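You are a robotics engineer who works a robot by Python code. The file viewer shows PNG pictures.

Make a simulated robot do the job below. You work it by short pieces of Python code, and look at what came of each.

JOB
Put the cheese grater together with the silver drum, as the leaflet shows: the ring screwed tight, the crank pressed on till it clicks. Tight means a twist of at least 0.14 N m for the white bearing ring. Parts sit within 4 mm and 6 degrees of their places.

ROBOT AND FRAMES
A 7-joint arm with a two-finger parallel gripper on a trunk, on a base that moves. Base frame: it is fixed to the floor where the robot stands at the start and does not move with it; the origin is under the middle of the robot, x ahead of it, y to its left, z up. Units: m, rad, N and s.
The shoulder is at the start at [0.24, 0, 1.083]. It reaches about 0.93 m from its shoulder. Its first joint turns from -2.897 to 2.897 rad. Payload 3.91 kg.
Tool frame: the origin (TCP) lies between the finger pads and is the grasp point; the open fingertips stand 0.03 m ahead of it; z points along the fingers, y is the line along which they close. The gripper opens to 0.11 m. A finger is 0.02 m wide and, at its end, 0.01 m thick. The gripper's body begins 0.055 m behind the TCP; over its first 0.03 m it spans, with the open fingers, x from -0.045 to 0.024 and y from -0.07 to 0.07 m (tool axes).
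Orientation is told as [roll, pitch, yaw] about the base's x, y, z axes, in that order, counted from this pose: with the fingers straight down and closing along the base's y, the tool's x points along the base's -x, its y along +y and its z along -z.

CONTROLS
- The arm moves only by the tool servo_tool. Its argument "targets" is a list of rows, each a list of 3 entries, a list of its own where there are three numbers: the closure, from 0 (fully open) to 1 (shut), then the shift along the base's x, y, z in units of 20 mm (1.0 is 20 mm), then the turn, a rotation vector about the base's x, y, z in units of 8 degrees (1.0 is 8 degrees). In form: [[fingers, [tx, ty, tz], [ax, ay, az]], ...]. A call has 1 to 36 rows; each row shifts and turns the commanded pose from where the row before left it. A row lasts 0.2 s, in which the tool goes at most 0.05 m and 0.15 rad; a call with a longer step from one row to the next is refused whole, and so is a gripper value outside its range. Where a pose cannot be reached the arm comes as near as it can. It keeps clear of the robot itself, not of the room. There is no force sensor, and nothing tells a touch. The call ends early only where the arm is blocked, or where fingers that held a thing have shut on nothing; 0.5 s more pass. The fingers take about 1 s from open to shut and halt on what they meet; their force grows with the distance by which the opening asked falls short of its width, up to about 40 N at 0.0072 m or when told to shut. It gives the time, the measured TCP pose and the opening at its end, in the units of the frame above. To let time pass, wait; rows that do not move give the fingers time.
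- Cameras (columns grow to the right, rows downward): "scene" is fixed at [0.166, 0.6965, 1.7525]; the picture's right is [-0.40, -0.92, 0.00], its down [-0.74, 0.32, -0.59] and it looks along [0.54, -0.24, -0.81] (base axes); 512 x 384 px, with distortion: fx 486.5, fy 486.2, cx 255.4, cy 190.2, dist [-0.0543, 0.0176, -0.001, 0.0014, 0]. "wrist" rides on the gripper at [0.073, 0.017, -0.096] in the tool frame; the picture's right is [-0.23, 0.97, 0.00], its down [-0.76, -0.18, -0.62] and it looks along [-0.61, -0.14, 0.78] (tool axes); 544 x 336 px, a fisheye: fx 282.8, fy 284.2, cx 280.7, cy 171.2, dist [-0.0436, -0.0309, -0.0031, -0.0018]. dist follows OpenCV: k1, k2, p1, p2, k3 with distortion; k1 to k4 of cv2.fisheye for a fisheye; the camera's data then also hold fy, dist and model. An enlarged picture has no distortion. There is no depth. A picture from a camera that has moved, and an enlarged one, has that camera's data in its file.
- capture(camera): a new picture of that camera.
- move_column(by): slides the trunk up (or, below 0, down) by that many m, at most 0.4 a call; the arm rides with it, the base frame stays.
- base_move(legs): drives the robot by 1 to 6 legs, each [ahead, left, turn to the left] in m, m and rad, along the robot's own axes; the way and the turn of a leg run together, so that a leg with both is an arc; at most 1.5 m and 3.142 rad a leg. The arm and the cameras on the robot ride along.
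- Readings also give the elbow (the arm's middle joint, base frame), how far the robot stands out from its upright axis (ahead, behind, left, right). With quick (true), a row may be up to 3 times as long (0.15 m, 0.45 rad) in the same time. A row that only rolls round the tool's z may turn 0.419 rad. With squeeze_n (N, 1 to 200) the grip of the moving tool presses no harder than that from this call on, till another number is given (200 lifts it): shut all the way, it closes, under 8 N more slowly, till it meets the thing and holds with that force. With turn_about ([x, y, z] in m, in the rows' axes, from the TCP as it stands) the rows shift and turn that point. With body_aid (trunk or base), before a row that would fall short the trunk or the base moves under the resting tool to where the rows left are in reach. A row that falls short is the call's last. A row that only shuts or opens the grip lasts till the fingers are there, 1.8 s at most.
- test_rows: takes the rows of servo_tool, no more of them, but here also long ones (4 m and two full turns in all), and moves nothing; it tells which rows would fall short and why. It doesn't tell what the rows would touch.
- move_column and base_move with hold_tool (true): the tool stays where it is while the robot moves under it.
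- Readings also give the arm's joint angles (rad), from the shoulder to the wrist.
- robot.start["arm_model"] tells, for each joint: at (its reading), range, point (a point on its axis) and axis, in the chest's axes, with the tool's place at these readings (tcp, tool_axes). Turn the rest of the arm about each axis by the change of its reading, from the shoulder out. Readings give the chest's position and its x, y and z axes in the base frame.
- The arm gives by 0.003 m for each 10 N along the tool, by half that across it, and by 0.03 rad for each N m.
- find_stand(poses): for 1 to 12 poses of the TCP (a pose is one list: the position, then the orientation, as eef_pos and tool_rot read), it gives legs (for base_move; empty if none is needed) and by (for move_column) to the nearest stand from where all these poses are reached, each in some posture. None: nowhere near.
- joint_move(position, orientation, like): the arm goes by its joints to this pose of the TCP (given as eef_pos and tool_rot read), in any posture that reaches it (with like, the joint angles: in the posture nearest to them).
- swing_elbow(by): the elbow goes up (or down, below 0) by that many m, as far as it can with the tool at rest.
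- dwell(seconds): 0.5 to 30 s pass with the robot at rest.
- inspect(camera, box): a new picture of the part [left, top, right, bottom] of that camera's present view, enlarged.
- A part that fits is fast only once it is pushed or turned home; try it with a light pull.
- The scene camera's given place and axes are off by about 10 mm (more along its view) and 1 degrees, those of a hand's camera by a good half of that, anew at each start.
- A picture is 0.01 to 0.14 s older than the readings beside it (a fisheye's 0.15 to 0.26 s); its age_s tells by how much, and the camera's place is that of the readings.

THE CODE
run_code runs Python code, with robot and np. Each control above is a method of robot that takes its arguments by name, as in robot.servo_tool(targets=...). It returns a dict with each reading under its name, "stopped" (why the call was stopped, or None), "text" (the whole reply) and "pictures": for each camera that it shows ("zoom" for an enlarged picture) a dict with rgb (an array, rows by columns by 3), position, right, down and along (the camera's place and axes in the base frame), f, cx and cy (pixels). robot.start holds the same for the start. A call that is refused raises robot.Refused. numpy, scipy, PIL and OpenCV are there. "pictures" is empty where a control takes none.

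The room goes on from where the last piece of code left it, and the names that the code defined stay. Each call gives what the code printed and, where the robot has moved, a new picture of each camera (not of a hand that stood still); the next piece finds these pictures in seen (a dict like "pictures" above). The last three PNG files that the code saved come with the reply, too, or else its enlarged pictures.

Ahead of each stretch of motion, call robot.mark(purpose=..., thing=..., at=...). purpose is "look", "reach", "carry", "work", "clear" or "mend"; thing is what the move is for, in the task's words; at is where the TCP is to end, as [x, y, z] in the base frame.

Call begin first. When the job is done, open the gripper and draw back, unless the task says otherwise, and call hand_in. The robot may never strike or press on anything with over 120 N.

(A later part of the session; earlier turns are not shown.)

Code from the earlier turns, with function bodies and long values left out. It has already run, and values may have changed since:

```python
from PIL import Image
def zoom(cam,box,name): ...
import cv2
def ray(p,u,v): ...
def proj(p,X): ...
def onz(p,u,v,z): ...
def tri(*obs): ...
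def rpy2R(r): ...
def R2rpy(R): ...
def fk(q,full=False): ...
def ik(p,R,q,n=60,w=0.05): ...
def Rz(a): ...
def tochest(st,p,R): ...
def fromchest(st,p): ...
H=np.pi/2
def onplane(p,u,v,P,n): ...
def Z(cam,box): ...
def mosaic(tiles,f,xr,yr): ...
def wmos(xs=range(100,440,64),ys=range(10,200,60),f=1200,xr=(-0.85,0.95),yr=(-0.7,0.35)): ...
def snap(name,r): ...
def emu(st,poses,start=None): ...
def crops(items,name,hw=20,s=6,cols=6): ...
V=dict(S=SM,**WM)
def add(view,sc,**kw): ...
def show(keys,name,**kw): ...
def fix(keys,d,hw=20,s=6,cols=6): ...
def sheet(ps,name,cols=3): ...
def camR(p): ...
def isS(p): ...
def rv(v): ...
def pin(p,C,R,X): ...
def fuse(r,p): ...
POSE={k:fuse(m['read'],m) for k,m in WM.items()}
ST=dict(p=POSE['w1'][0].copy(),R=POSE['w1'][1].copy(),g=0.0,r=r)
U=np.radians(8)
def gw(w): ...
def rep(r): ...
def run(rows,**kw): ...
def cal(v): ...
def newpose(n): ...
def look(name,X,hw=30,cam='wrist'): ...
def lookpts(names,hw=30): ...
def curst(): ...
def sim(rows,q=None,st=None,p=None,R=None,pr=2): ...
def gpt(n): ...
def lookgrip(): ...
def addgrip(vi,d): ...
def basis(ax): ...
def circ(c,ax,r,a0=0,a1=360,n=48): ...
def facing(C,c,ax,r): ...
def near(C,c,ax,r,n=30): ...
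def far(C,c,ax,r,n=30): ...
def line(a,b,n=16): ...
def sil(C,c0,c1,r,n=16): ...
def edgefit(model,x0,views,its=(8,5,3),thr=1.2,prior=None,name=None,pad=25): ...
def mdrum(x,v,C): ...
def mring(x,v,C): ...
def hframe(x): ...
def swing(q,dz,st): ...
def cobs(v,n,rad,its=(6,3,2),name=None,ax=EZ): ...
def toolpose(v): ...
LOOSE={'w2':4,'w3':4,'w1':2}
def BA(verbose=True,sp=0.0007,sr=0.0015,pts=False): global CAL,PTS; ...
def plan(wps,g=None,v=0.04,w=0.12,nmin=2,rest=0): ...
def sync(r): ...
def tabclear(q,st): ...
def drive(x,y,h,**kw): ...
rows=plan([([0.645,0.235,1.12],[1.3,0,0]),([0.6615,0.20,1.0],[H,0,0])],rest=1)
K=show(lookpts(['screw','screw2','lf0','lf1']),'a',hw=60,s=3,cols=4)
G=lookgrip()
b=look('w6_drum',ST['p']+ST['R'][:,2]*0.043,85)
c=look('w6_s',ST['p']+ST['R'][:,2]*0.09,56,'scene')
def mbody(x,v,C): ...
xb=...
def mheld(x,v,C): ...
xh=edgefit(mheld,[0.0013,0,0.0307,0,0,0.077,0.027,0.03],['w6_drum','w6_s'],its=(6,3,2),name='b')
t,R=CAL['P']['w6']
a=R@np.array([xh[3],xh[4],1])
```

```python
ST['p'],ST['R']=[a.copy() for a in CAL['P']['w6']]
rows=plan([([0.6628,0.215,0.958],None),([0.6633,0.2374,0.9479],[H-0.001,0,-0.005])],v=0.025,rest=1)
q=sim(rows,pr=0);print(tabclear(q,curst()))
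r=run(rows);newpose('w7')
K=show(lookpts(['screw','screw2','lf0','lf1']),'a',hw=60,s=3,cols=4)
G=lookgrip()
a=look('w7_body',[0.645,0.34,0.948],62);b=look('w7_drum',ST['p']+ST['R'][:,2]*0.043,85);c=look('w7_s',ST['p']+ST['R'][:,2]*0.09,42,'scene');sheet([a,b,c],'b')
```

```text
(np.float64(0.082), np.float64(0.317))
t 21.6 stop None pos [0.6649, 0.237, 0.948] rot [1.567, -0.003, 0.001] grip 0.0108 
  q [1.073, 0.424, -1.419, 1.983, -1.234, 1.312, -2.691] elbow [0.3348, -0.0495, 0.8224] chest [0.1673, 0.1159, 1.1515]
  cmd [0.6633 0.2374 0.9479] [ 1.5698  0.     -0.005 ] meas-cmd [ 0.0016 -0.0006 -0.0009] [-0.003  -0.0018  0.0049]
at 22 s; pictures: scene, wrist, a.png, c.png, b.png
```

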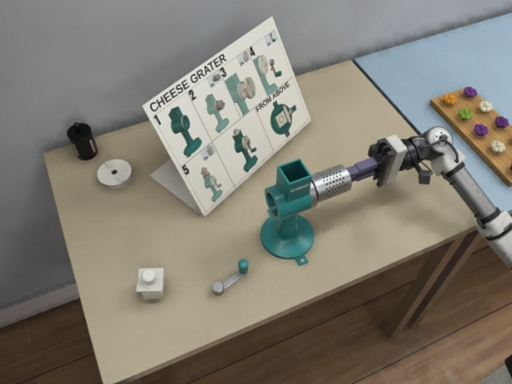

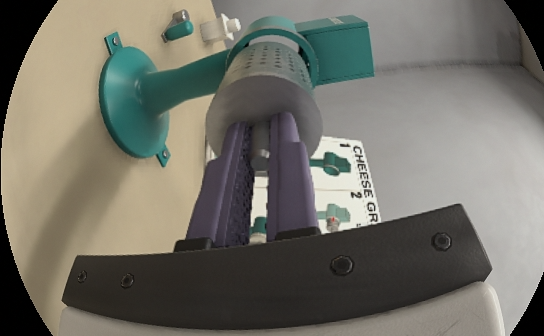

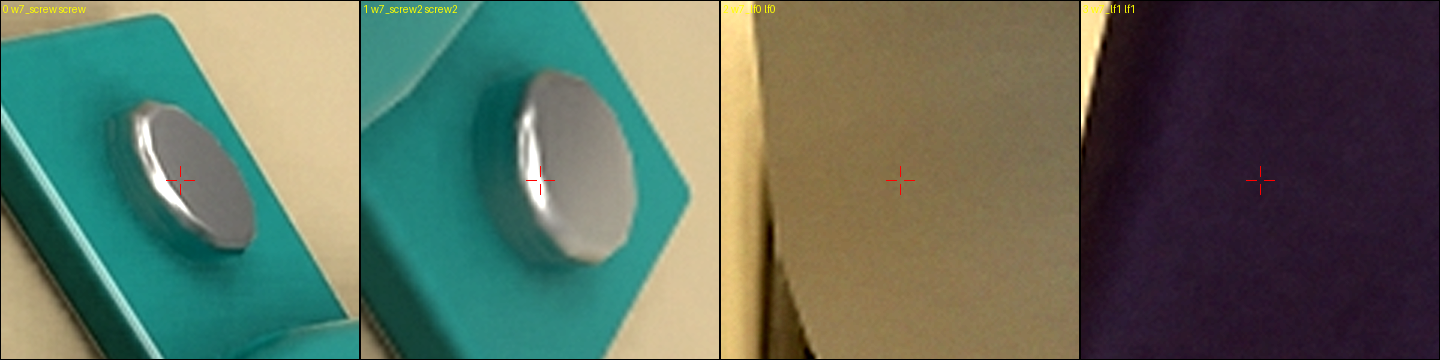

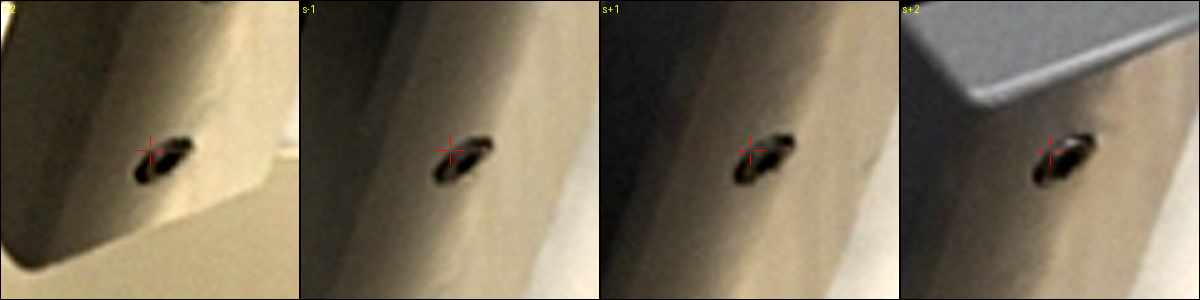

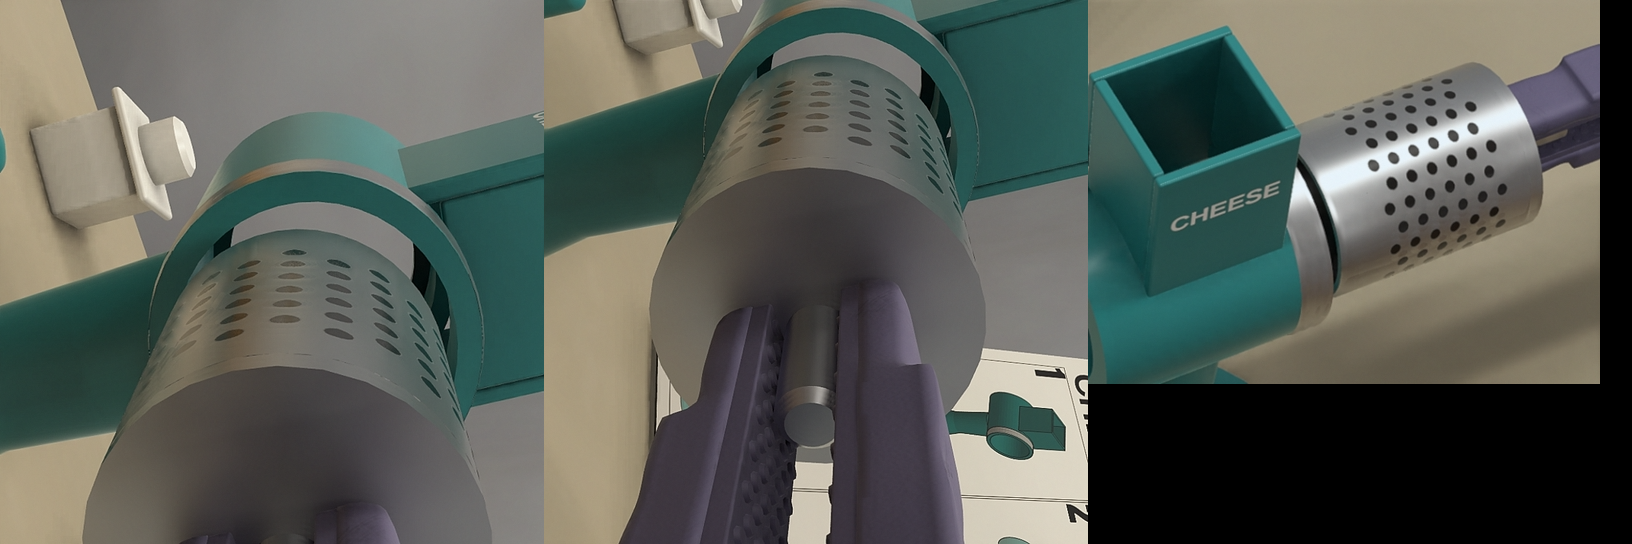

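```python
fix(K,{0:(196,175),1:(581,166),2:None,3:None},hw=60,s=3,cols=4)
addgrip(G,{0:(163,161),1:(463,161),2:(764,160),3:(1064,160)})
BA(False)
HC=xb[:3].copy();HA=np.array([-0.002,1,0]);HA/=np.linalg.norm(HA)
def mmouth(x,v,C):
    c=HC+x[:3];return [circ(c,HA,xb[6],130,260),circ(c,HA,xb[9],120,270),circ(c+HA*xb[5],HA,xb[4],140,230,20)]
edgefit(mmouth,[0,0,0],['w7_body'],its=(5,3,2),name='a',prior=[1,0.0002,1])
xh=edgefit(mheld,xh,['w7_drum','w7_s'],its=(4,2),name='b')
t,R=CAL['P']['w7'];a=R@np.array([xh[3],xh[4],1]);print('drum rear',t+R@xh[:3],'axis',a,'front',t+R@xh[:3]+a*xh[5],'tcp',t,R2rpy(R),'mouth',HC)
```

```text
fit [0.0006 0.0005 0.0008] medres 0.26 n 99
fit [ 0.0012 -0.0001  0.0309  0.0026  0.      0.0762  0.0269  0.03  ] medres 0.4 n 221
drum rear [0.6636 0.2672 0.9461] axis [-0.0008  1.     -0.0039] front [0.6636 0.3434 0.9458] tcp [0.6648 0.2362 0.9464] [ 1.5669 -0.0003 -0.0018] mouth [0.662  0.3541 0.9479]
at 22 s; pictures: a.png, b.png
```

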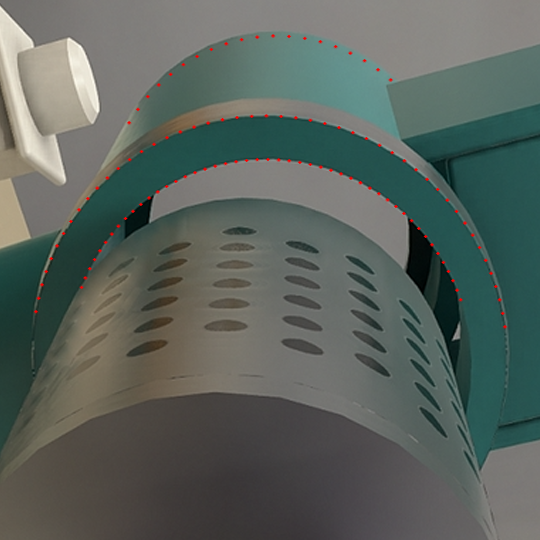

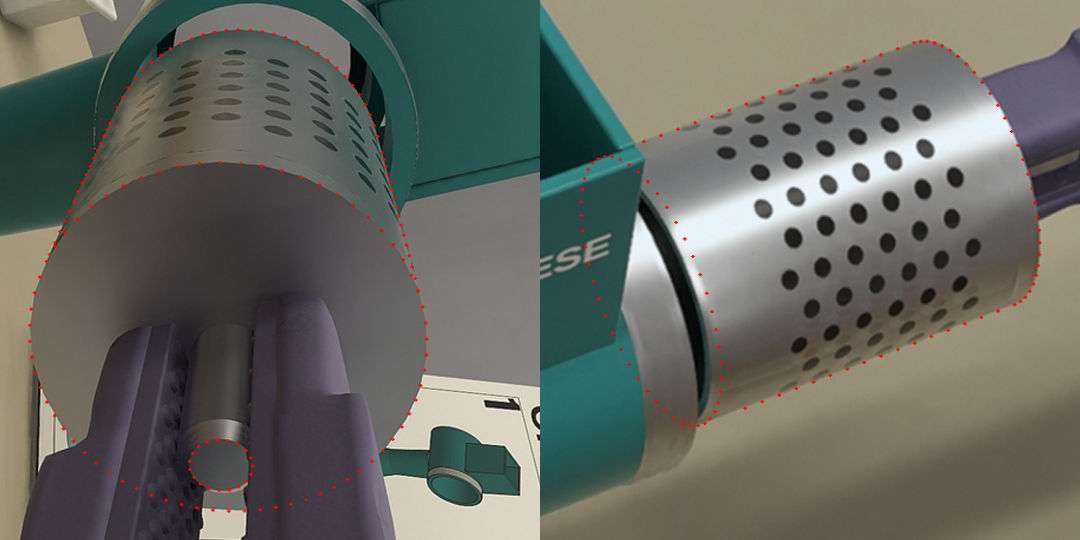

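```python
def rel(d,a=(0,0,0),n=2,rest=1,g=None,**kw):
    g=ST['g'] if g is None else g
    w=np.minimum(1,np.minimum((np.arange(n)+1)/2,(np.arange(n)[::-1]+0.6)/2));w/=w.sum()
    return run([[g,(np.array(d)*k/0.02).tolist(),(np.array(a)*k/U).tolist()] for k in w]+[[g,[0,0,0],[0,0,0]]]*rest,**kw)
XH=np.array([0.0012,-0.0001,0.031,0.004,0.001,0.0762,0.0269,0.03])
def chk(n):
    newpose(n)
    a=look(n+'_body',[0.645,0.34,0.948],66);c=look(n+'_s',ST['m'][0]+ST['R'][:,2]*0.07,42,'scene')
    dm=edgefit(mmouth,[0,0,0],[n+'_body'],its=(8,5,3,2),name='a',prior=[1,0.0002,1])
    xw=edgefit(mheld,XH,[n+'_body'],its=(3,2),prior=[1,1,0.00002,1,1,0.00002,0.00002,0.00002])
    t,R=POSE[n];fw=t+R@(xw[:3]+np.array([xw[3],xw[4],1])*xw[5])
    xs=edgefit(lambda x,v,C:[near(C,x[:3],HA,0.03)]+sil(C,x[:3],x[:3]+(HA+[x[3],0,0])*min(0.06,0.345-x[1]),0.03),[*(t+R@XH[:3]),0],[n+'_s'],its=(8,4,2),name='b',prior=[1,1,0.0001,1])
    print('wrist: front-mouth',fw-HC-dm,'scene: rear-mouth',xs[:3]-HC,'across',(xs[:3]-HC)@[0.85,0,0.53],'slope',xs[3])
rel([-0.0016,0.007,0.0025],[0.003,0,0]);chk('w8')
```

```text
t 22.4 stop None pos [0.6636, 0.2447, 0.9504] rot [1.579, 0.002, -0.001] grip 0.0108 
  q [1.068, 0.414, -1.426, 1.993, -1.239, 1.3, -2.681] elbow [0.3324, -0.045, 0.8253] chest [0.1673, 0.1159, 1.1515]
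  cmd [0.6617 0.2444 0.9504] [ 1.5728  0.     -0.005 ] meas-cmd [ 0.0019 -0.0003 -0.    ] [0.0054 0.003  0.0041]
fit [0.0011 0.0022 0.0025] medres 0.22 n 102
fit [ 0.0012 -0.0001  0.031   0.0032 -0.0009  0.0762  0.0269  0.03  ] medres 0.25 n 99
fit [0.661  0.2751 0.9505 0.0031] medres 0.23 n 66
wrist: front-mouth [-0.0008 -0.005   0.0006] scene: rear-mouth [-0.0009 -0.079   0.0026] across 0.000595658107392828 slope 0.003131854106059322
at 22 s; pictures: scene, wrist, a.png, b.png
```

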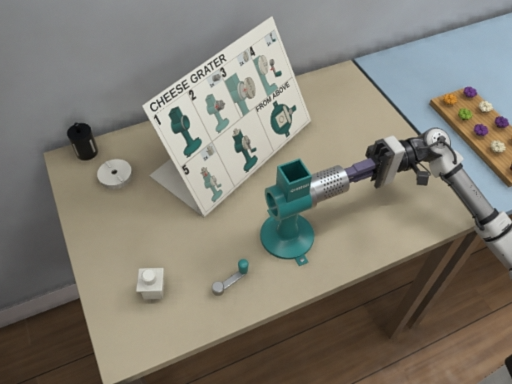

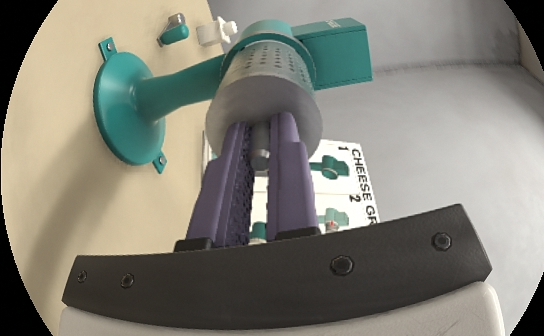

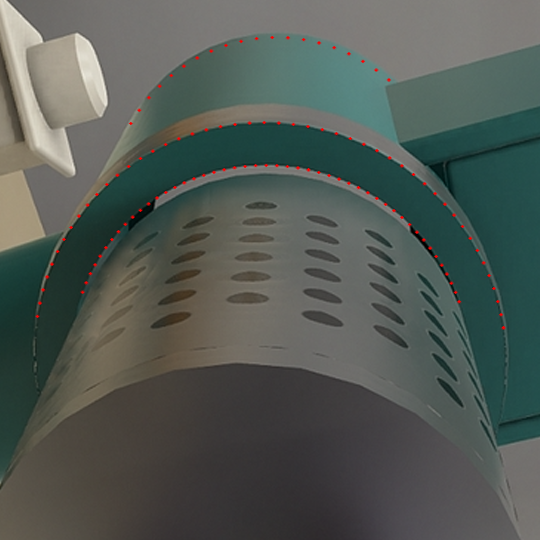

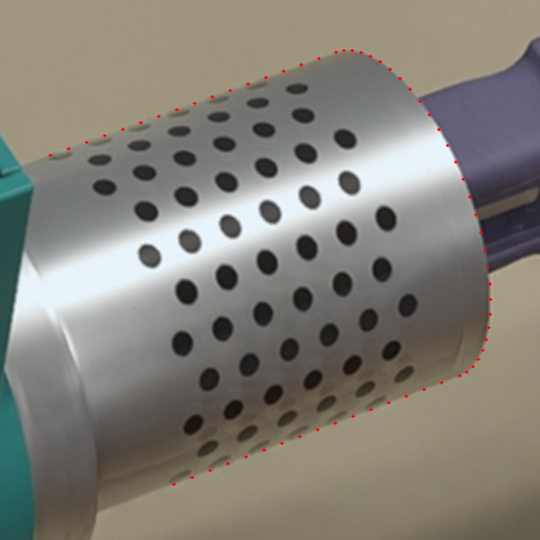

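```python
y0=ST['m'][0][1]
r=rel([-0.0002,0.018,-0.0004],n=3,rest=0)
if ST['m'][0][1]-y0>0.016 and not r['stopped']:
    r=rel([0,0.0615,0],n=6,rest=1)
newpose('w9')
a=look('w9_body',[0.655,0.35,0.948],90);c=look('w9_s',[0.662,0.35,0.95],42,'scene');sheet([a,c],'a')
```

```text
t 23.5 stop None pos [0.6628, 0.2622, 0.9517] rot [1.575, 0.003, 0.0] grip 0.0108 
  q [1.03, 0.41, -1.429, 1.998, -1.265, 1.264, -2.67] elbow [0.3386, -0.0395, 0.8228] chest [0.1673, 0.1159, 1.1515]
  cmd [0.6615 0.2624 0.95  ] [ 1.5728  0.     -0.005 ] meas-cmd [0.0015 0.0001 0.0005] [0.0023 0.0038 0.0051]
t 25.5 stop None pos [0.6623, 0.3231, 0.9503] rot [1.573, 0.003, -0.007] grip 0.0108 
  q [0.885, 0.401, -1.435, 2.005, -1.354, 1.129, -2.635] elbow [0.3584, -0.0278, 0.8222] chest [0.1673, 0.1159, 1.1515]
  cmd [0.6615 0.3239 0.95  ] [ 1.5728  0.     -0.005 ] meas-cmd [ 0.0016 -0.0012 -0.0002] [ 0.0001  0.0032 -0.0021]
at 25 s; pictures: scene, wrist, a.png
```

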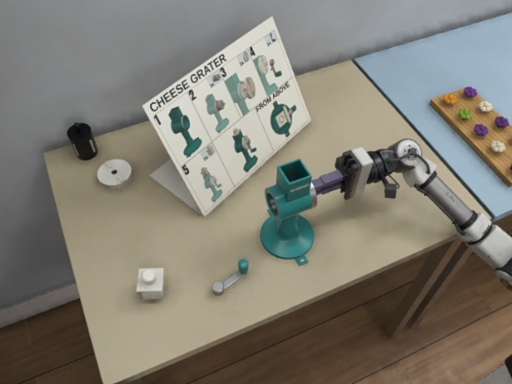

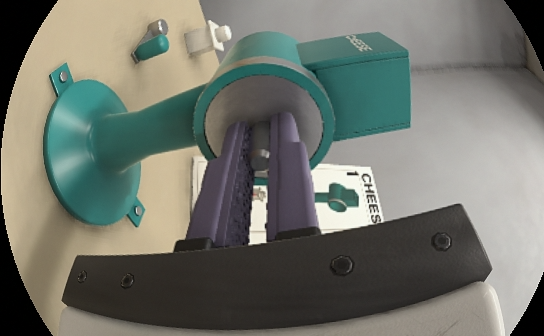

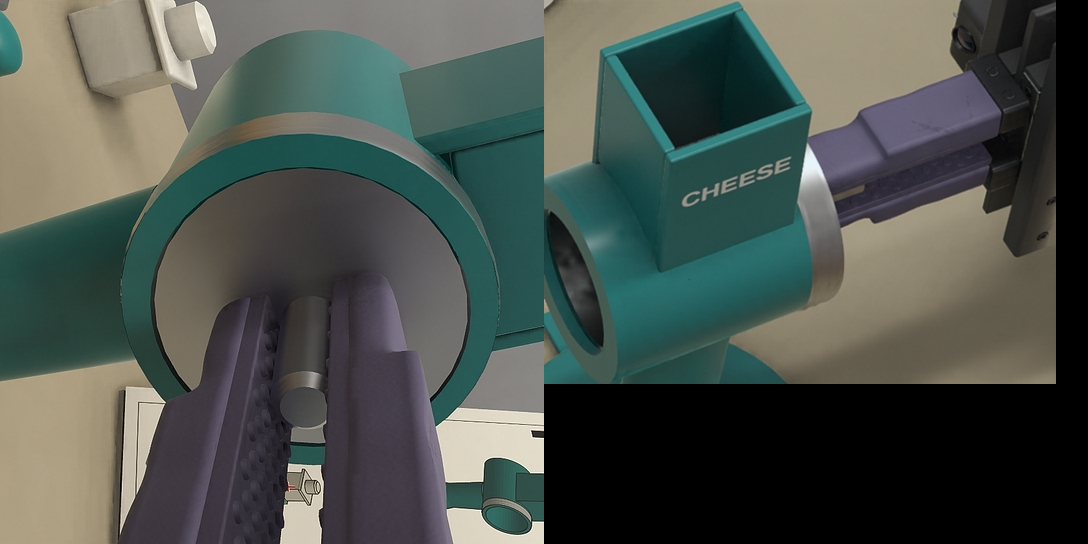

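```python
def depth(v):
    x=edgefit(lambda x,v,C:[circ(HC+x[:3],HA,xb[9],70,290,60),circ(HC+x[:3],HA,xb[6],70,290,60)],[0,0,0.001],[v],its=(6,3,2),name='b');return x
print(depth('w9_body'),ST['m'][0])
robot.mark(purpose='work',thing='silver drum',at=[0.6625,0.3255,0.95])
r=rel([0,0.003,0],n=1,rest=1);newpose('w10')
a=look('w10_body',[0.655,0.35,0.948],90);c=look('w10_s',[0.662,0.435,0.95],32,'scene');sheet([a,c],'a')
print(depth('w10_body'),ST['m'][0])
```

```text
fit [0.0009 0.0003 0.0016] medres 0.31 n 101
[0.0009 0.0003 0.0016] [0.6631 0.3227 0.9498]
t 26.0 stop None pos [0.6637, 0.3244, 0.9497] rot [1.573, 0.001, -0.006] grip 0.0108 
  q [0.88, 0.403, -1.433, 2.004, -1.354, 1.126, -2.637] elbow [0.3578, -0.0249, 0.8217] chest [0.1673, 0.1158, 1.1515]
  cmd [0.6615 0.3269 0.95  ] [ 1.5728  0.     -0.005 ] meas-cmd [ 0.0022 -0.0025 -0.0005] [ 0.0002  0.0023 -0.0006]
fit [0.0012 0.0015 0.0008] medres 0.25 n 112
[0.0012 0.0015 0.0008] [0.6637 0.3244 0.9495]
at 26 s; pictures: scene, wrist, a.png, b.png
```

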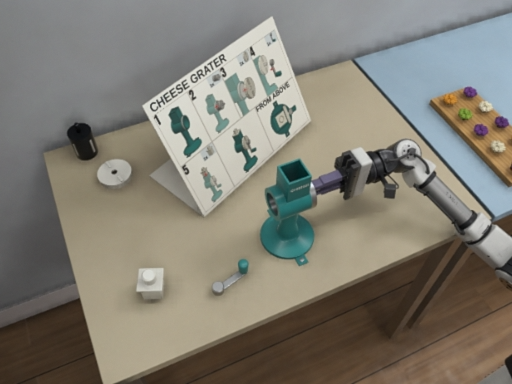

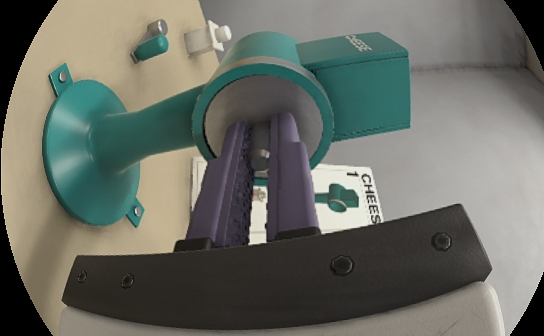

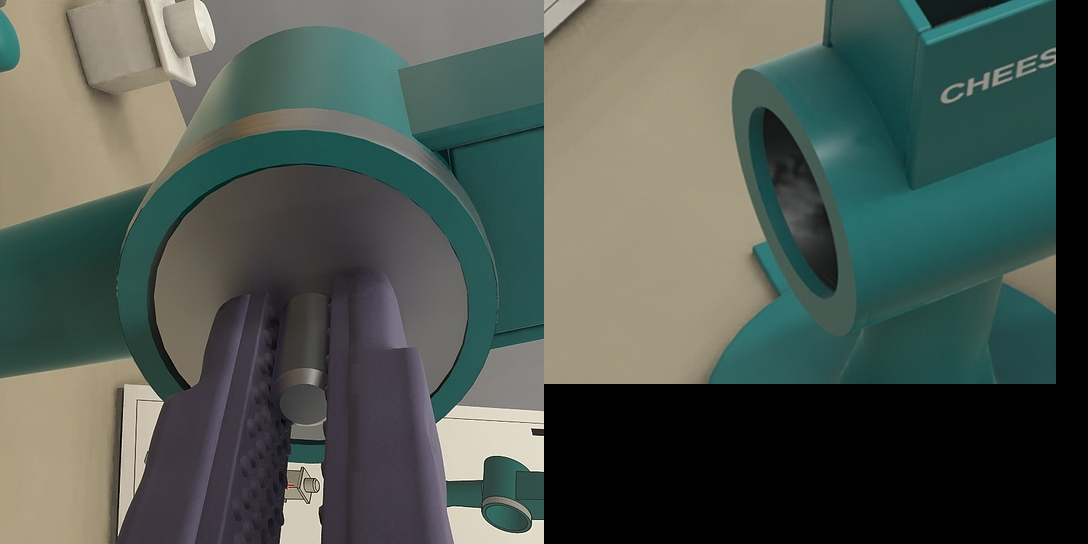

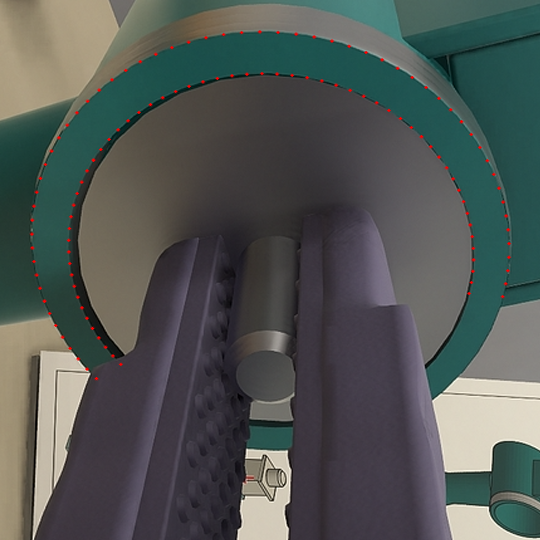

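```python
nl=np.cross(PTS['lf1']-PTS['lf0'],PTS['lf2']-PTS['lf0']);nl/=np.linalg.norm(nl)
Sc=cal('S');LC=[onplane(Sc,2*u,2*v,PTS['lf0'],nl) for u,v in[(283,257),(619,26),(718,297),(444,543)]];print(np.array(LC))
LP=np.vstack([np.linspace(LC[0],LC[1],60),np.linspace(LC[0],LC[3],40)])
print('side',onz(cal('w0'),1392*1.5,245*1.5,0.77),onz(cal('w0'),1422*1.5,258*1.5,0.80),onz(cal('w0'),1018*1.5,22*1.5,0),onz(cal('w0'),995*1.5,105*1.5,0))
def segd(P,a,b):
    t=np.clip((P-a)@(b-a)/((b-a)@(b-a)),0,1);return np.linalg.norm(P-a-t[:,None]*(b-a),axis=1).min()
def leafclear(q,st):
    p,R,ps,_=fk(q,True);P=[fromchest(st,x) for x in (ps[1],ps[3],ps[5],p)]
    return [round(segd(LP,P[i],P[i+1]),3) for i in range(3)]
sv=(ST['p'].copy(),ST['R'].copy(),ST['g'])
def trial(steps,verbose=True):
    sv=(ST['p'].copy(),ST['R'].copy());q=np.array(ST['r']['joint angles']);st=list(curst())
    try:
        for k,a in steps:
            mt=[9,9,9,9,9];em=0
            if k=='go':
                for row in plan(a):
                    q=sim([row],q,st,pr=0);ST['p']=ST['p']+np.array(row[1])*.02;ST['R']=rv(np.array(row[2])*U)@ST['R']
                    mt=np.minimum(mt,[*tabclear(q,st),*leafclear(q,st)]);em=max(em,np.linalg.norm(fromchest(st,fk(q)[0])-ST['p']))
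            if k=='ride':
                p,R=tochest(st,ST['p'],ST['R']);s0=np.array(st);s1=np.r_[a,st[3]][:4]
                for s in np.linspace(s0,s1,15): mt=np.minimum(mt,[*tabclear(q,s),*leafclear(q,s)])
                st=list(s1);ST['p']=fromchest(st,p);ST['R']=Rz(st[2])@R
            if k=='hold':
                for s in np.linspace(st,np.r_[a,st[3]][:4],25):
                    q,e1,e2=ik(*tochest(s,ST['p'],ST['R']),q,8,0);mt=np.minimum(mt,[*tabclear(q,s),*leafclear(q,s)]);em=max(em,e1)
                st=list(s)
            if k=='swing': q=swing(q,a,st);continue
            if verbose: print(k,ST['p'].round(3),R2rpy(ST['R']).round(2),'q',q.round(2),'elb',fromchest(st,fk(q,True)[2][3]).round(2),'clear tab,grater,leaf',np.round(mt,3),'err',round(em,3))
    finally: ST['p'],ST['R']=sv
    return q
RG=PTS['ring']
out=[([0.662,0.27,0.95],None),([0.67,0.235,1.02],[1.2,0,0]),([0.70,0.22,1.13],[0.3,0,0])]
for Pst in [(0.17,0.43,0.95),(0.14,0.43,0.75),(0.11,0.43,0.5)]:
    print(Pst)
    trial([('go',out),('ride',(Pst[0],Pst[1],0.12)),('hold',Pst),('go',[([0.95,0.715,1.02],[0,0,0.3])]),('swing',0.08),('go',[([RG[0],RG[1],0.90],None),([RG[0],RG[1],0.834],None)])])
```

```text
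[[0.9208 0.6116 1.064 ]
 [1.0971 0.2311 1.0632]
 [0.9611 0.1685 0.8029]
 [0.7852 0.548  0.8038]]
side [0.4859 0.8158 0.77  ] [0.4838 0.8127 0.8   ] [0.4277 0.834  0.    ] [0.5222 0.8046 0.    ]
(0.17, 0.43, 0.95)
go [0.7  0.22 1.13] [0.3 0.  0. ] q [ 0.5   1.6  -1.13  1.91 -1.27  1.69 -1.92] elb [ 0.55 -0.13  1.18] clear tab,grater,leaf [0.078 0.245 0.67  0.464 0.305] err 0.0
ride [0.767 0.739 1.13 ] [0.3  0.   0.37] q [ 0.5   1.6  -1.13  1.91 -1.27  1.69 -1.92] elb [0.75 0.35 1.18] clear tab,grater,leaf [0.358 0.133 0.285 0.257 0.175] err 0
hold [0.767 0.739 1.13 ] [0.3  0.   0.37] q [ 1.57  1.42 -0.96  1.76 -1.38  1.99 -2.31] elb [0.62 0.44 1.12] clear tab,grater,leaf [0.316 0.082 0.285 0.255 0.211] err 0.0
go [0.95  0.715 1.02 ] [0.  0.  0.3] q [ 1.33  1.5  -1.24  1.1  -1.79  1.83 -2.76] elb [0.66 0.52 1.14] clear tab,grater,leaf [0.317 0.082 0.279 0.154 0.105] err 0.0
swing [ 1.36  1.77 -1.68  1.1  -1.34  1.56 -2.77] [0.6478 0.5164 1.2194]
go [0.995 0.707 0.834] [0.  0.  0.3] q [ 1.18  1.48 -1.8   0.71 -1.45  1.36 -2.97] elb [0.67 0.58 1.11] clear tab,grater,leaf [0.239 0.158 0.249 0.061 0.109] err 0.0
(0.14, 0.43, 0.75)
go [0.7  0.22 1.13] [0.3 0.  0. ] q [ 0.5   1.6  -1.13  1.91 -1.27  1.69 -1.92] elb [ 0.55 -0.13  1.18] clear tab,grater,leaf [0.078 0.245 0.67  0.464 0.305] err 0.0
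ride [0.737 0.739 1.13 ] [0.3  0.   0.37] q [ 0.5   1.6  -1.13  1.91 -1.27  1.69 -1.92] elb [0.72 0.35 1.18] clear tab,grater,leaf [0.36  0.136 0.31  0.275 0.195] err 0
hold [0.737 0.739 1.13 ] [0.3  0.   0.37] q [ 1.36  1.44 -0.99  1.87 -1.32  1.92 -2.19] elb [0.63 0.41 1.12] clear tab,grater,leaf [0.324 0.089 0.31  0.274 0.233] err 0.0
go [0.95  0.715 1.02 ] [0.  0.  0.3] q [ 1.09  1.53 -1.28  1.1  -1.74  1.81 -2.71] elb [0.67 0.51 1.15] clear tab,grater,leaf [0.325 0.09  0.28  0.153 0.105] err 0.0
swing [ 1.11  1.79 -1.72  1.1  -1.3   1.54 -2.72] [0.6575 0.5023 1.2263]
go [0.995 0.707 0.834] [0.  0.  0.3] q [ 0.94  1.5  -1.84  0.72 -1.42  1.34 -2.91] elb [0.67 0.56 1.12] clear tab,grater,leaf [0.239 0.146 0.246 0.056 0.109] err 0.0
(0.11, 0.43, 0.5)
go [0.7  0.22 1.13] [0.3 0.  0. ] q [ 0.5   1.6  -1.13  1.91 -1.27  1.69 -1.92] elb [ 0.55 -0.13  1.18] clear tab,grater,leaf [0.078 0.245 0.67  0.464 0.305] err 0.0
ride [0.707 0.739 1.13 ] [0.3  0.   0.37] q [ 0.5   1.6  -1.13  1.91 -1.27  1.69 -1.92] elb [0.69 0.35 1.18] clear tab,grater,leaf [0.363 0.138 0.335 0.296 0.214] err 0
hold [0.707 0.739 1.13 ] [0.3  0.   0.37] q [ 1.05  1.5  -1.04  1.94 -1.28  1.83 -2.05] elb [0.64 0.38 1.14] clear tab,grater,leaf [0.343 0.108 0.335 0.295 0.257] err 0.0
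go [0.95  0.715 1.02 ] [0.  0.  0.3] q [ 0.76  1.57 -1.34  1.06 -1.69  1.77 -2.65] elb [0.68 0.49 1.16] clear tab,grater,leaf [0.343 0.108 0.284 0.154 0.105] err 0.0
swing [ 0.76  1.84 -1.81  1.07 -1.22  1.5  -2.68] [0.6672 0.49   1.2393]
go [0.995 0.707 0.834] [0.  0.  0.3] q [ 0.58  1.52 -1.92  0.67 -1.32  1.31 -2.88] elb [0.68 0.55 1.12] clear tab,grater,leaf [0.239 0.14  0.244 0.052 0.109] err 0.0
at 26 s; pictures: none, as the robot has not moved
```

```python
import os,glob
fs=sorted(glob.glob('**/*scene*',recursive=True));print(fs[:30],os.listdir('.')[:10])
a=Z('scene',[380,130,512,250]);q=np.array(ST['r']['joint angles']);st=curst();p,R,ps,axs=fk(q,True)
Wc=fromchest(st,ps[5]);E=fromchest(st,ps[3]);u=(E-Wc)/np.linalg.norm(E-Wc)
im=cv2.resize(a['rgb'],None,fx=2,fy=2,interpolation=cv2.INTER_CUBIC)
for s in [0,0.05,0.1,0.2,0.3]:
    for pt in proj(cal(a),circ(Wc+u*s,u,0.04)): cv2.circle(im,(int(pt[0]*2),int(pt[1]*2)),1,(255,0,0),-1)
Image.fromarray(im).save('a.png')
```

```text
['pics/000_scene.json', 'pics/000_scene.png', 'pics/001_scene.json', 'pics/001_scene.png', 'pics/019_scene.json', 'pics/019_scene.png', 'pics/023_scene.json', 'pics/023_scene.png', 'pics/082_scene.json', 'pics/082_scene.png', 'pics/085_scene.json', 'pics/085_scene.png', 'pics/124_scene.json', 'pics/124_scene.png', 'pics/147_scene.json', 'pics/147_scene.png', 'pics/163_scene.json', 'pics/163_scene.png', 'pics/166_scene.json', 'pics/166_scene.png', 'pics/174_scene.json', 'pics/174_scene.png', 'pics/178_scene.json', 'pics/178_scene.png', 'pics/197_scene.json', 'pics/197_scene.png', 'pics/208_scene.json', 'pics/208_scene.png', 'pics/213_scene.json', 'pics/213_scene.png'] ['leaf2.png', 'now.json', '.link', 'leaf.png', '.new', 'a.png', 'leaf1.png', '.mark', 'c.png', '.shown']
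at 26 s; pictures: a.png
```

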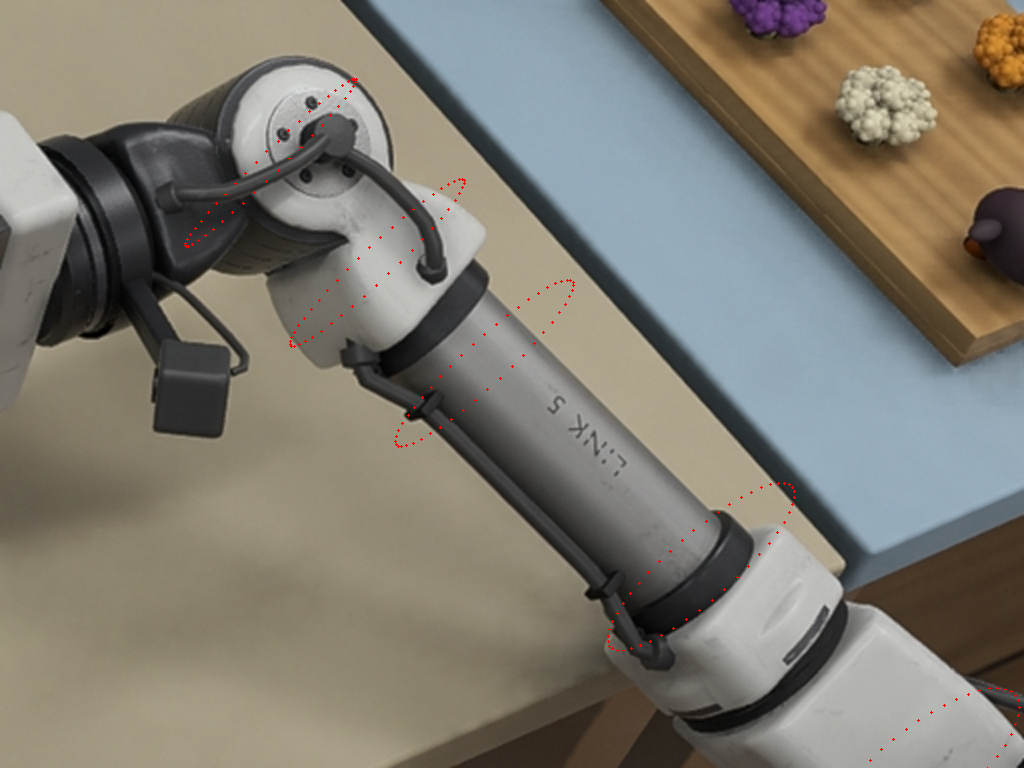

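```python
out=[([0.6625,0.275,0.95],None),([0.67,0.265,1.03],[1.15,0,0]),([0.70,0.36,1.14],[0.45,-0.05,0]),([0.76,0.52,1.17],[0.1,-0.15,-0.1])]
for Pst in [(0.155,0.43,0.95),(0.145,0.43,0.9)]:
  for sw in [0,0.07]:
    print(Pst,sw)
    trial([('go',out),('hold',Pst),('go',[([0.86,0.68,1.13],[0,-0.05,-0.1]),([0.975,0.71,0.97],[0,0,-0.1]),([RG[0],RG[1],0.89],None)])]+([('swing',sw)] if sw else [])+[('go',[([RG[0],RG[1],0.834],None)])])
```

```text
(0.155, 0.43, 0.95) 0
go [0.76 0.52 1.17] [ 0.1  -0.15 -0.1 ] q [-0.43  1.88 -1.41  1.05 -1.5   1.72 -1.8 ] elb [0.59 0.18 1.26] clear tab,grater,leaf [0.078 0.245 0.517 0.379 0.213] err 0.0
hold [0.76 0.52 1.17] [ 0.1  -0.15 -0.1 ] q [ 2.02  1.54 -0.95  1.81 -1.49  2.01 -2.3 ] elb [0.49 0.32 1.16] clear tab,grater,leaf [0.361 0.172 0.475 0.379 0.213] err 0.0
go [0.995 0.707 0.89 ] [ 0.   0.  -0.1] q [ 1.13  1.43 -1.39  0.61 -1.8   1.56 -2.63] elb [0.65 0.59 1.11] clear tab,grater,leaf [0.295 0.15  0.258 0.076 0.089] err 0.0
go [0.995 0.707 0.834] [ 0.   0.  -0.1] q [ 1.09  1.36 -1.4   0.51 -1.82  1.47 -2.68] elb [0.65 0.61 1.08] clear tab,grater,leaf [0.239 0.171 0.25  0.07  0.121] err 0.0
(0.155, 0.43, 0.95) 0.07
go [0.76 0.52 1.17] [ 0.1  -0.15 -0.1 ] q [-0.43  1.88 -1.41  1.05 -1.5   1.72 -1.8 ] elb [0.59 0.18 1.26] clear tab,grater,leaf [0.078 0.245 0.517 0.379 0.213] err 0.0
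hold [0.76 0.52 1.17] [ 0.1  -0.15 -0.1 ] q [ 2.02  1.54 -0.95  1.81 -1.49  2.01 -2.3 ] elb [0.49 0.32 1.16] clear tab,grater,leaf [0.361 0.172 0.475 0.379 0.213] err 0.0
go [0.995 0.707 0.89 ] [ 0.   0.  -0.1] q [ 1.13  1.43 -1.39  0.61 -1.8   1.56 -2.63] elb [0.65 0.59 1.11] clear tab,grater,leaf [0.295 0.15  0.258 0.076 0.089] err 0.0
swing [ 1.04  1.71 -2.38  0.61 -0.8   1.27 -2.71] [0.6553 0.6158 1.1773]
go [0.995 0.707 0.834] [ 0.   0.  -0.1] q [ 1.01  1.6  -2.39  0.51 -0.81  1.23 -2.74] elb [0.66 0.63 1.14] clear tab,grater,leaf [0.239 0.214 0.269 0.076 0.121] err 0.0
(0.145, 0.43, 0.9) 0
go [0.76 0.52 1.17] [ 0.1  -0.15 -0.1 ] q [-0.43  1.88 -1.41  1.05 -1.5   1.72 -1.8 ] elb [0.59 0.18 1.26] clear tab,grater,leaf [0.078 0.245 0.517 0.379 0.213] err 0.0
hold [0.76 0.52 1.17] [ 0.1  -0.15 -0.1 ] q [ 1.95  1.54 -0.95  1.81 -1.49  2.01 -2.29] elb [0.5  0.32 1.16] clear tab,grater,leaf [0.361 0.174 0.477 0.379 0.213] err 0.0
go [0.995 0.707 0.89 ] [ 0.   0.  -0.1] q [ 1.07  1.43 -1.38  0.59 -1.8   1.56 -2.63] elb [0.65 0.59 1.11] clear tab,grater,leaf [0.295 0.149 0.258 0.076 0.089] err 0.0
go [0.995 0.707 0.834] [ 0.   0.  -0.1] q [ 1.02  1.37 -1.4   0.49 -1.82  1.47 -2.68] elb [0.65 0.61 1.08] clear tab,grater,leaf [0.239 0.171 0.251 0.07  0.121] err 0.0
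(0.145, 0.43, 0.9) 0.07
go [0.76 0.52 1.17] [ 0.1  -0.15 -0.1 ] q [-0.43  1.88 -1.41  1.05 -1.5   1.72 -1.8 ] elb [0.59 0.18 1.26] clear tab,grater,leaf [0.078 0.245 0.517 0.379 0.213] err 0.0
hold [0.76 0.52 1.17] [ 0.1  -0.15 -0.1 ] q [ 1.95  1.54 -0.95  1.81 -1.49  2.01 -2.29] elb [0.5  0.32 1.16] clear tab,grater,leaf [0.361 0.174 0.477 0.379 0.213] err 0.0
go [0.995 0.707 0.89 ] [ 0.   0.  -0.1] q [ 1.07  1.43 -1.38  0.59 -1.8   1.56 -2.63] elb [0.65 0.59 1.11] clear tab,grater,leaf [0.295 0.149 0.258 0.076 0.089] err 0.0
swing [ 0.96  1.72 -2.44  0.59 -0.73  1.27 -2.72] [0.6549 0.6177 1.178 ]
go [0.995 0.707 0.834] [ 0.   0.  -0.1] q [ 0.93  1.6  -2.45  0.49 -0.74  1.23 -2.75] elb [0.66 0.63 1.13] clear tab,grater,leaf [0.239 0.215 0.27  0.076 0.121] err 0.0
at 26 s; pictures: none, as the robot has not moved
```

```python
robot.mark(purpose='clear',thing='silver drum',at=[0.6625,0.27,0.955])
ST['p']=ST['p']+[0.0015,-0.0005,0];ST['R']=rpy2R([1.573,0.002,-0.003])
ST['g']=gw(0.045)
r=run([[gw(0.045),[0,0,0],[0,0,0]]]+plan([([0.663,0.285,0.95],None),([0.664,0.268,0.957],None)],g=gw(0.075),rest=1))
newpose('w11')
a=look('w11_body',[0.655,0.35,0.948],66);c=look('w11_s',[0.662,0.35,0.95],32,'scene');sheet([a,c],'a')
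```

```text
t 32.2 stop None pos [0.6645, 0.2668, 0.9574] rot [1.572, -0.001, -0.003] grip 0.0748 
  q [1.004, 0.421, -1.415, 2.009, -1.271, 1.241, -2.655] elbow [0.3443, -0.042, 0.8244] chest [0.1673, 0.1159, 1.1515]
  cmd [0.664 0.268 0.957] [ 1.573  0.002 -0.003] meas-cmd [ 0.0014 -0.0012  0.0002] [-0.0011 -0.0016 -0.0006]
at 32 s; pictures: scene, wrist, a.png
```

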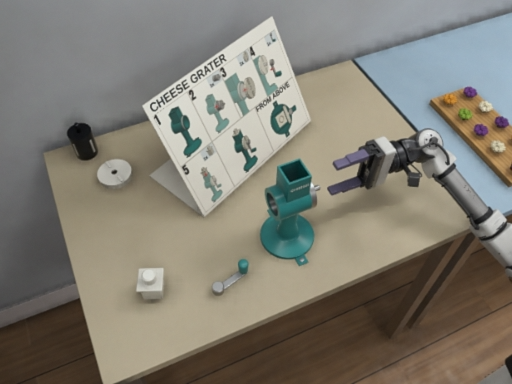

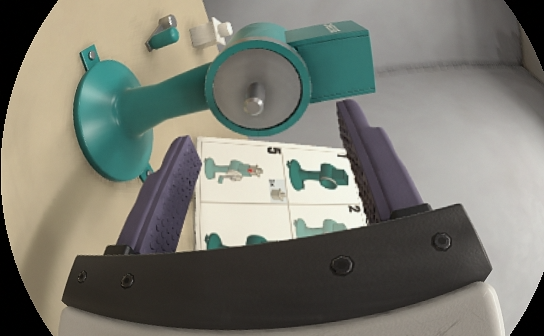

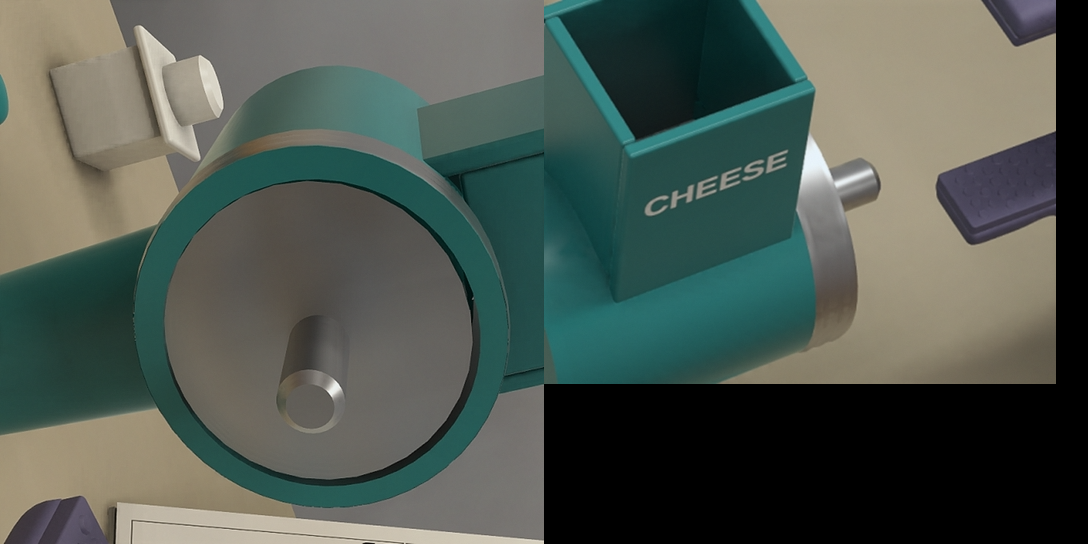

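```python
K=show(lookpts(['screw','lf0','lf1','lf2']),'a',hw=60,s=3,cols=4)
G=lookgrip()
look('w11_push',[0.6557,0.7137,0.835],30);look('w11_crank',[0.606,0.555,0.82],30);look('w11_chute',[0.65,0.38,1.01],50)
sheet([V['w11_push'],V['w11_crank'],V['w11_chute']],'b')
out=[([0.67,0.265,1.04],[1.15,0,0]),([0.705,0.37,1.14],[0.6,-0.1,0]),([0.77,0.57,1.15],[0.35,-0.28,-0.1])]
Pst=(0.153,0.43,0.93)
toring=[([0.87,0.69,1.11],[0.1,-0.1,-0.1]),([0.975,0.712,0.97],[0,0,-0.1]),([RG[0],RG[1],0.89],None)]
trial([('go',out),('hold',Pst),('go',toring),('go',[([RG[0],RG[1],0.834],None)])]);
```

```text
go [0.77 0.57 1.15] [ 0.35 -0.28 -0.1 ] q [-0.39  1.79 -1.38  1.19 -1.66  1.45 -1.74] elb [0.61 0.17 1.24] clear tab,grater,leaf [0.092 0.244 0.502 0.359 0.178] err 0.0
hold [0.77 0.57 1.15] [ 0.35 -0.28 -0.1 ] q [ 1.99  1.38 -0.91  1.93 -1.52  1.81 -2.26] elb [0.5  0.32 1.11] clear tab,grater,leaf [0.306 0.141 0.46  0.359 0.178] err 0.0
go [0.995 0.707 0.89 ] [-0.   0.  -0.1] q [ 1.12  1.42 -1.38  0.63 -1.81  1.56 -2.61] elb [0.65 0.59 1.11] clear tab,grater,leaf [0.295 0.13  0.256 0.074 0.093] err 0.0
go [0.995 0.707 0.834] [-0.   0.  -0.1] q [ 1.08  1.36 -1.4   0.53 -1.83  1.48 -2.66] elb [0.65 0.61 1.08] clear tab,grater,leaf [0.239 0.166 0.248 0.068 0.121] err 0.0
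at 32 s; pictures: a.png, c.png, b.png
```

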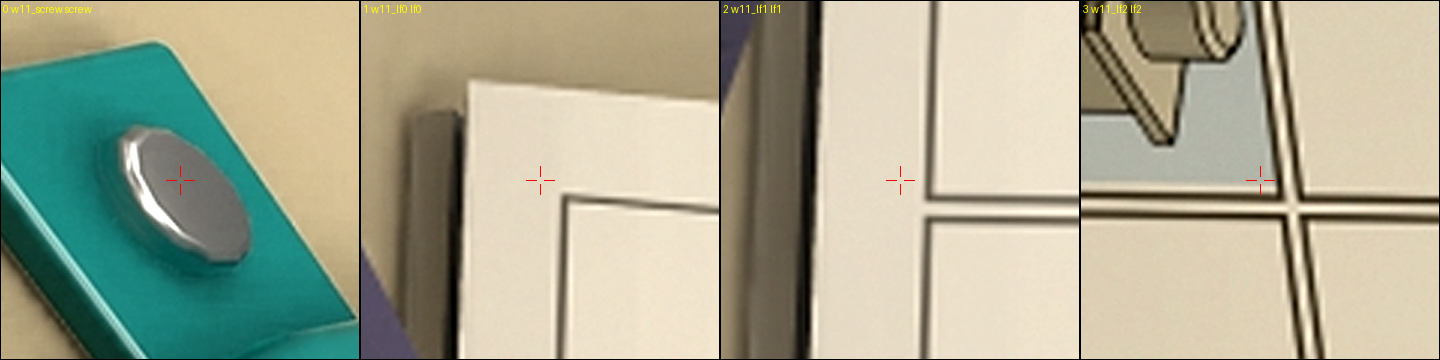

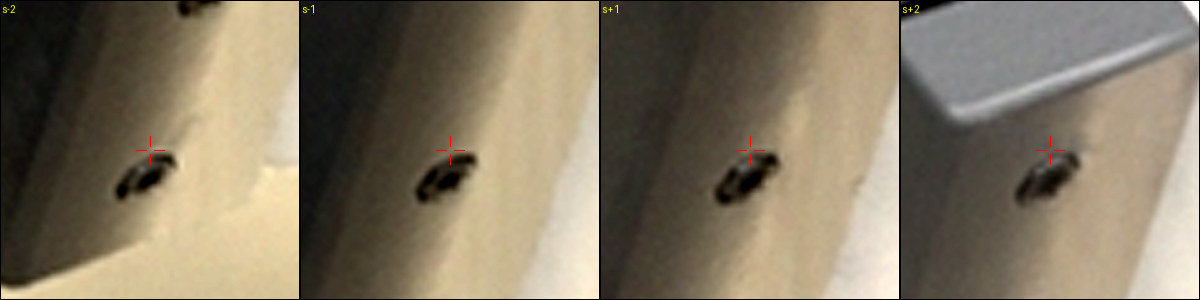

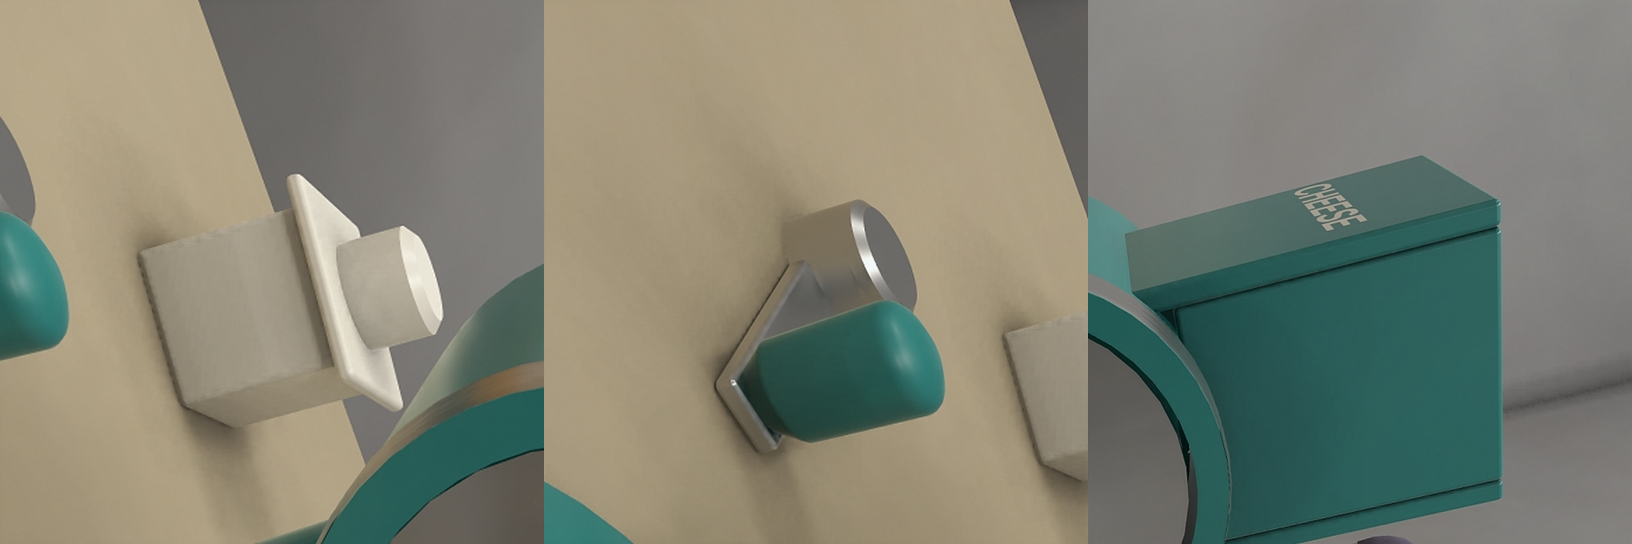

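```python
fix(K,{0:(189,194),1:(565,197),2:(929,208),3:(1292,208)},hw=60,s=3,cols=4)
addgrip(G,{0:(145,177),1:(446,178),2:(747,179),3:(1048,179)})
def box(lo,hi,n=4): return np.stack(np.meshgrid(*[np.linspace(a,b,n) for a,b in zip(lo,hi)]),-1).reshape(-1,3)
def handpts(w=0.11): return np.vstack([box([-.01,w/2,-.055],[.01,w/2+.02,.03]),box([-.01,-w/2-.02,-.055],[.01,-w/2,.03]),box([-.045,-.075,-.11],[.03,.075,-.055],6),box([.055,0,-.125],[.1,.04,-.085]),box([-.045,-.045,-.24],[.045,.045,-.11])])
def gdist(P):
    d=[np.linalg.norm(np.maximum(np.abs(P-c)-h,0),axis=1).min() for c,h in[([.662,.394,.99],[.025,.027,.042]),([.662,.39,.948],[.044,.048,.044]),([.662,.33,.948],[.014,.02,.014])]]
    return min(d)
def handclear(rows,extra=None):
    p=ST['p'].copy();R=ST['R'].copy();o=[]
    for g,t,a in rows:
        p=p+np.array(t)*.02;R=rv(np.array(a)*U)@R;L=handpts(0.11*(1-g) if g<1 else ST['r']['grip_width'])
        if extra is not None: L=np.vstack([L,extra])
        P=p+L@R.T;o.append((gdist(P),np.linalg.norm(P[:,None]-LP[None],axis=2).min(),P[:,2].min()-0.799))
    print('hand to grater/leaflet/table\n',np.round(np.array(o).T,3))
rows=plan(out,g=0);handclear(rows);print(robot.test_rows(targets=rows)['text'])
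robot.mark(purpose='reach',thing='white bearing ring',at=[0.9956,0.7072,0.833])
r=run(rows)
r=drive(*Pst,hold_tool=True);print(r['text'])
```

```text
hand to grater/leaflet/table
 [[0.017 0.02  0.027 0.036 0.05  0.061 0.073 0.066 0.06  0.056 0.061 0.072 0.086 0.111 0.13  0.137]
 [0.295 0.305 0.32  0.334 0.339 0.328 0.314 0.297 0.279 0.258 0.234 0.208 0.185 0.166 0.158 0.156]
 [0.094 0.118 0.137 0.155 0.176 0.201 0.229 0.255 0.271 0.278 0.284 0.289 0.293 0.295 0.296 0.296]]
every row is in reach
t 35.8 stop None pos [0.7721, 0.5694, 1.1516] rot [0.352, -0.28, -0.101] grip 0.1102 
  q [-0.389, 1.806, -1.393, 1.185, -1.637, 1.435, -1.744] elbow [0.6049, 0.1723, 1.24] chest [0.1673, 0.1159, 1.1515]
  cmd [0.77 0.57 1.15] [ 0.35 -0.28 -0.1 ] meas-cmd [ 0.0013 -0.0011  0.0009] [ 0.0022  0.0012 -0.0008]
t 46.0 stop None pos [0.7758, 0.5617, 1.1508] rot [0.349, -0.279, -0.107] grip 0.1102 
  q [1.972, 1.372, -0.89, 1.923, -1.532, 1.833, -2.272] elbow [0.5029, 0.3242, 1.1024] chest [0.2416, 0.5411, 1.1504]
time_s: 46.0
eef_pos: [0.7758, 0.5617, 1.1508]
tool_rot: [0.349, -0.279, -0.107]
grip_width: 0.1102
joint angles: [1.972, 1.372, -0.89, 1.923, -1.532, 1.833, -2.272]
elbow: [0.5029, 0.3242, 1.1024]
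trunk travel left (down, up): [-0.666, 0.017]
robot x, y, heading: [0.1565, 0.4281, 0.917]
stands out: [0.548, 0.34, 0.34, 0.462]
chest position: [0.2416, 0.5411, 1.1504]
chest axes: [[0.6074, 0.7944, 0.0002], [-0.7944, 0.6074, 0.0], [-0.0002, -0.0001, 1.0]]
at 46 s; pictures: scene, wrist
```

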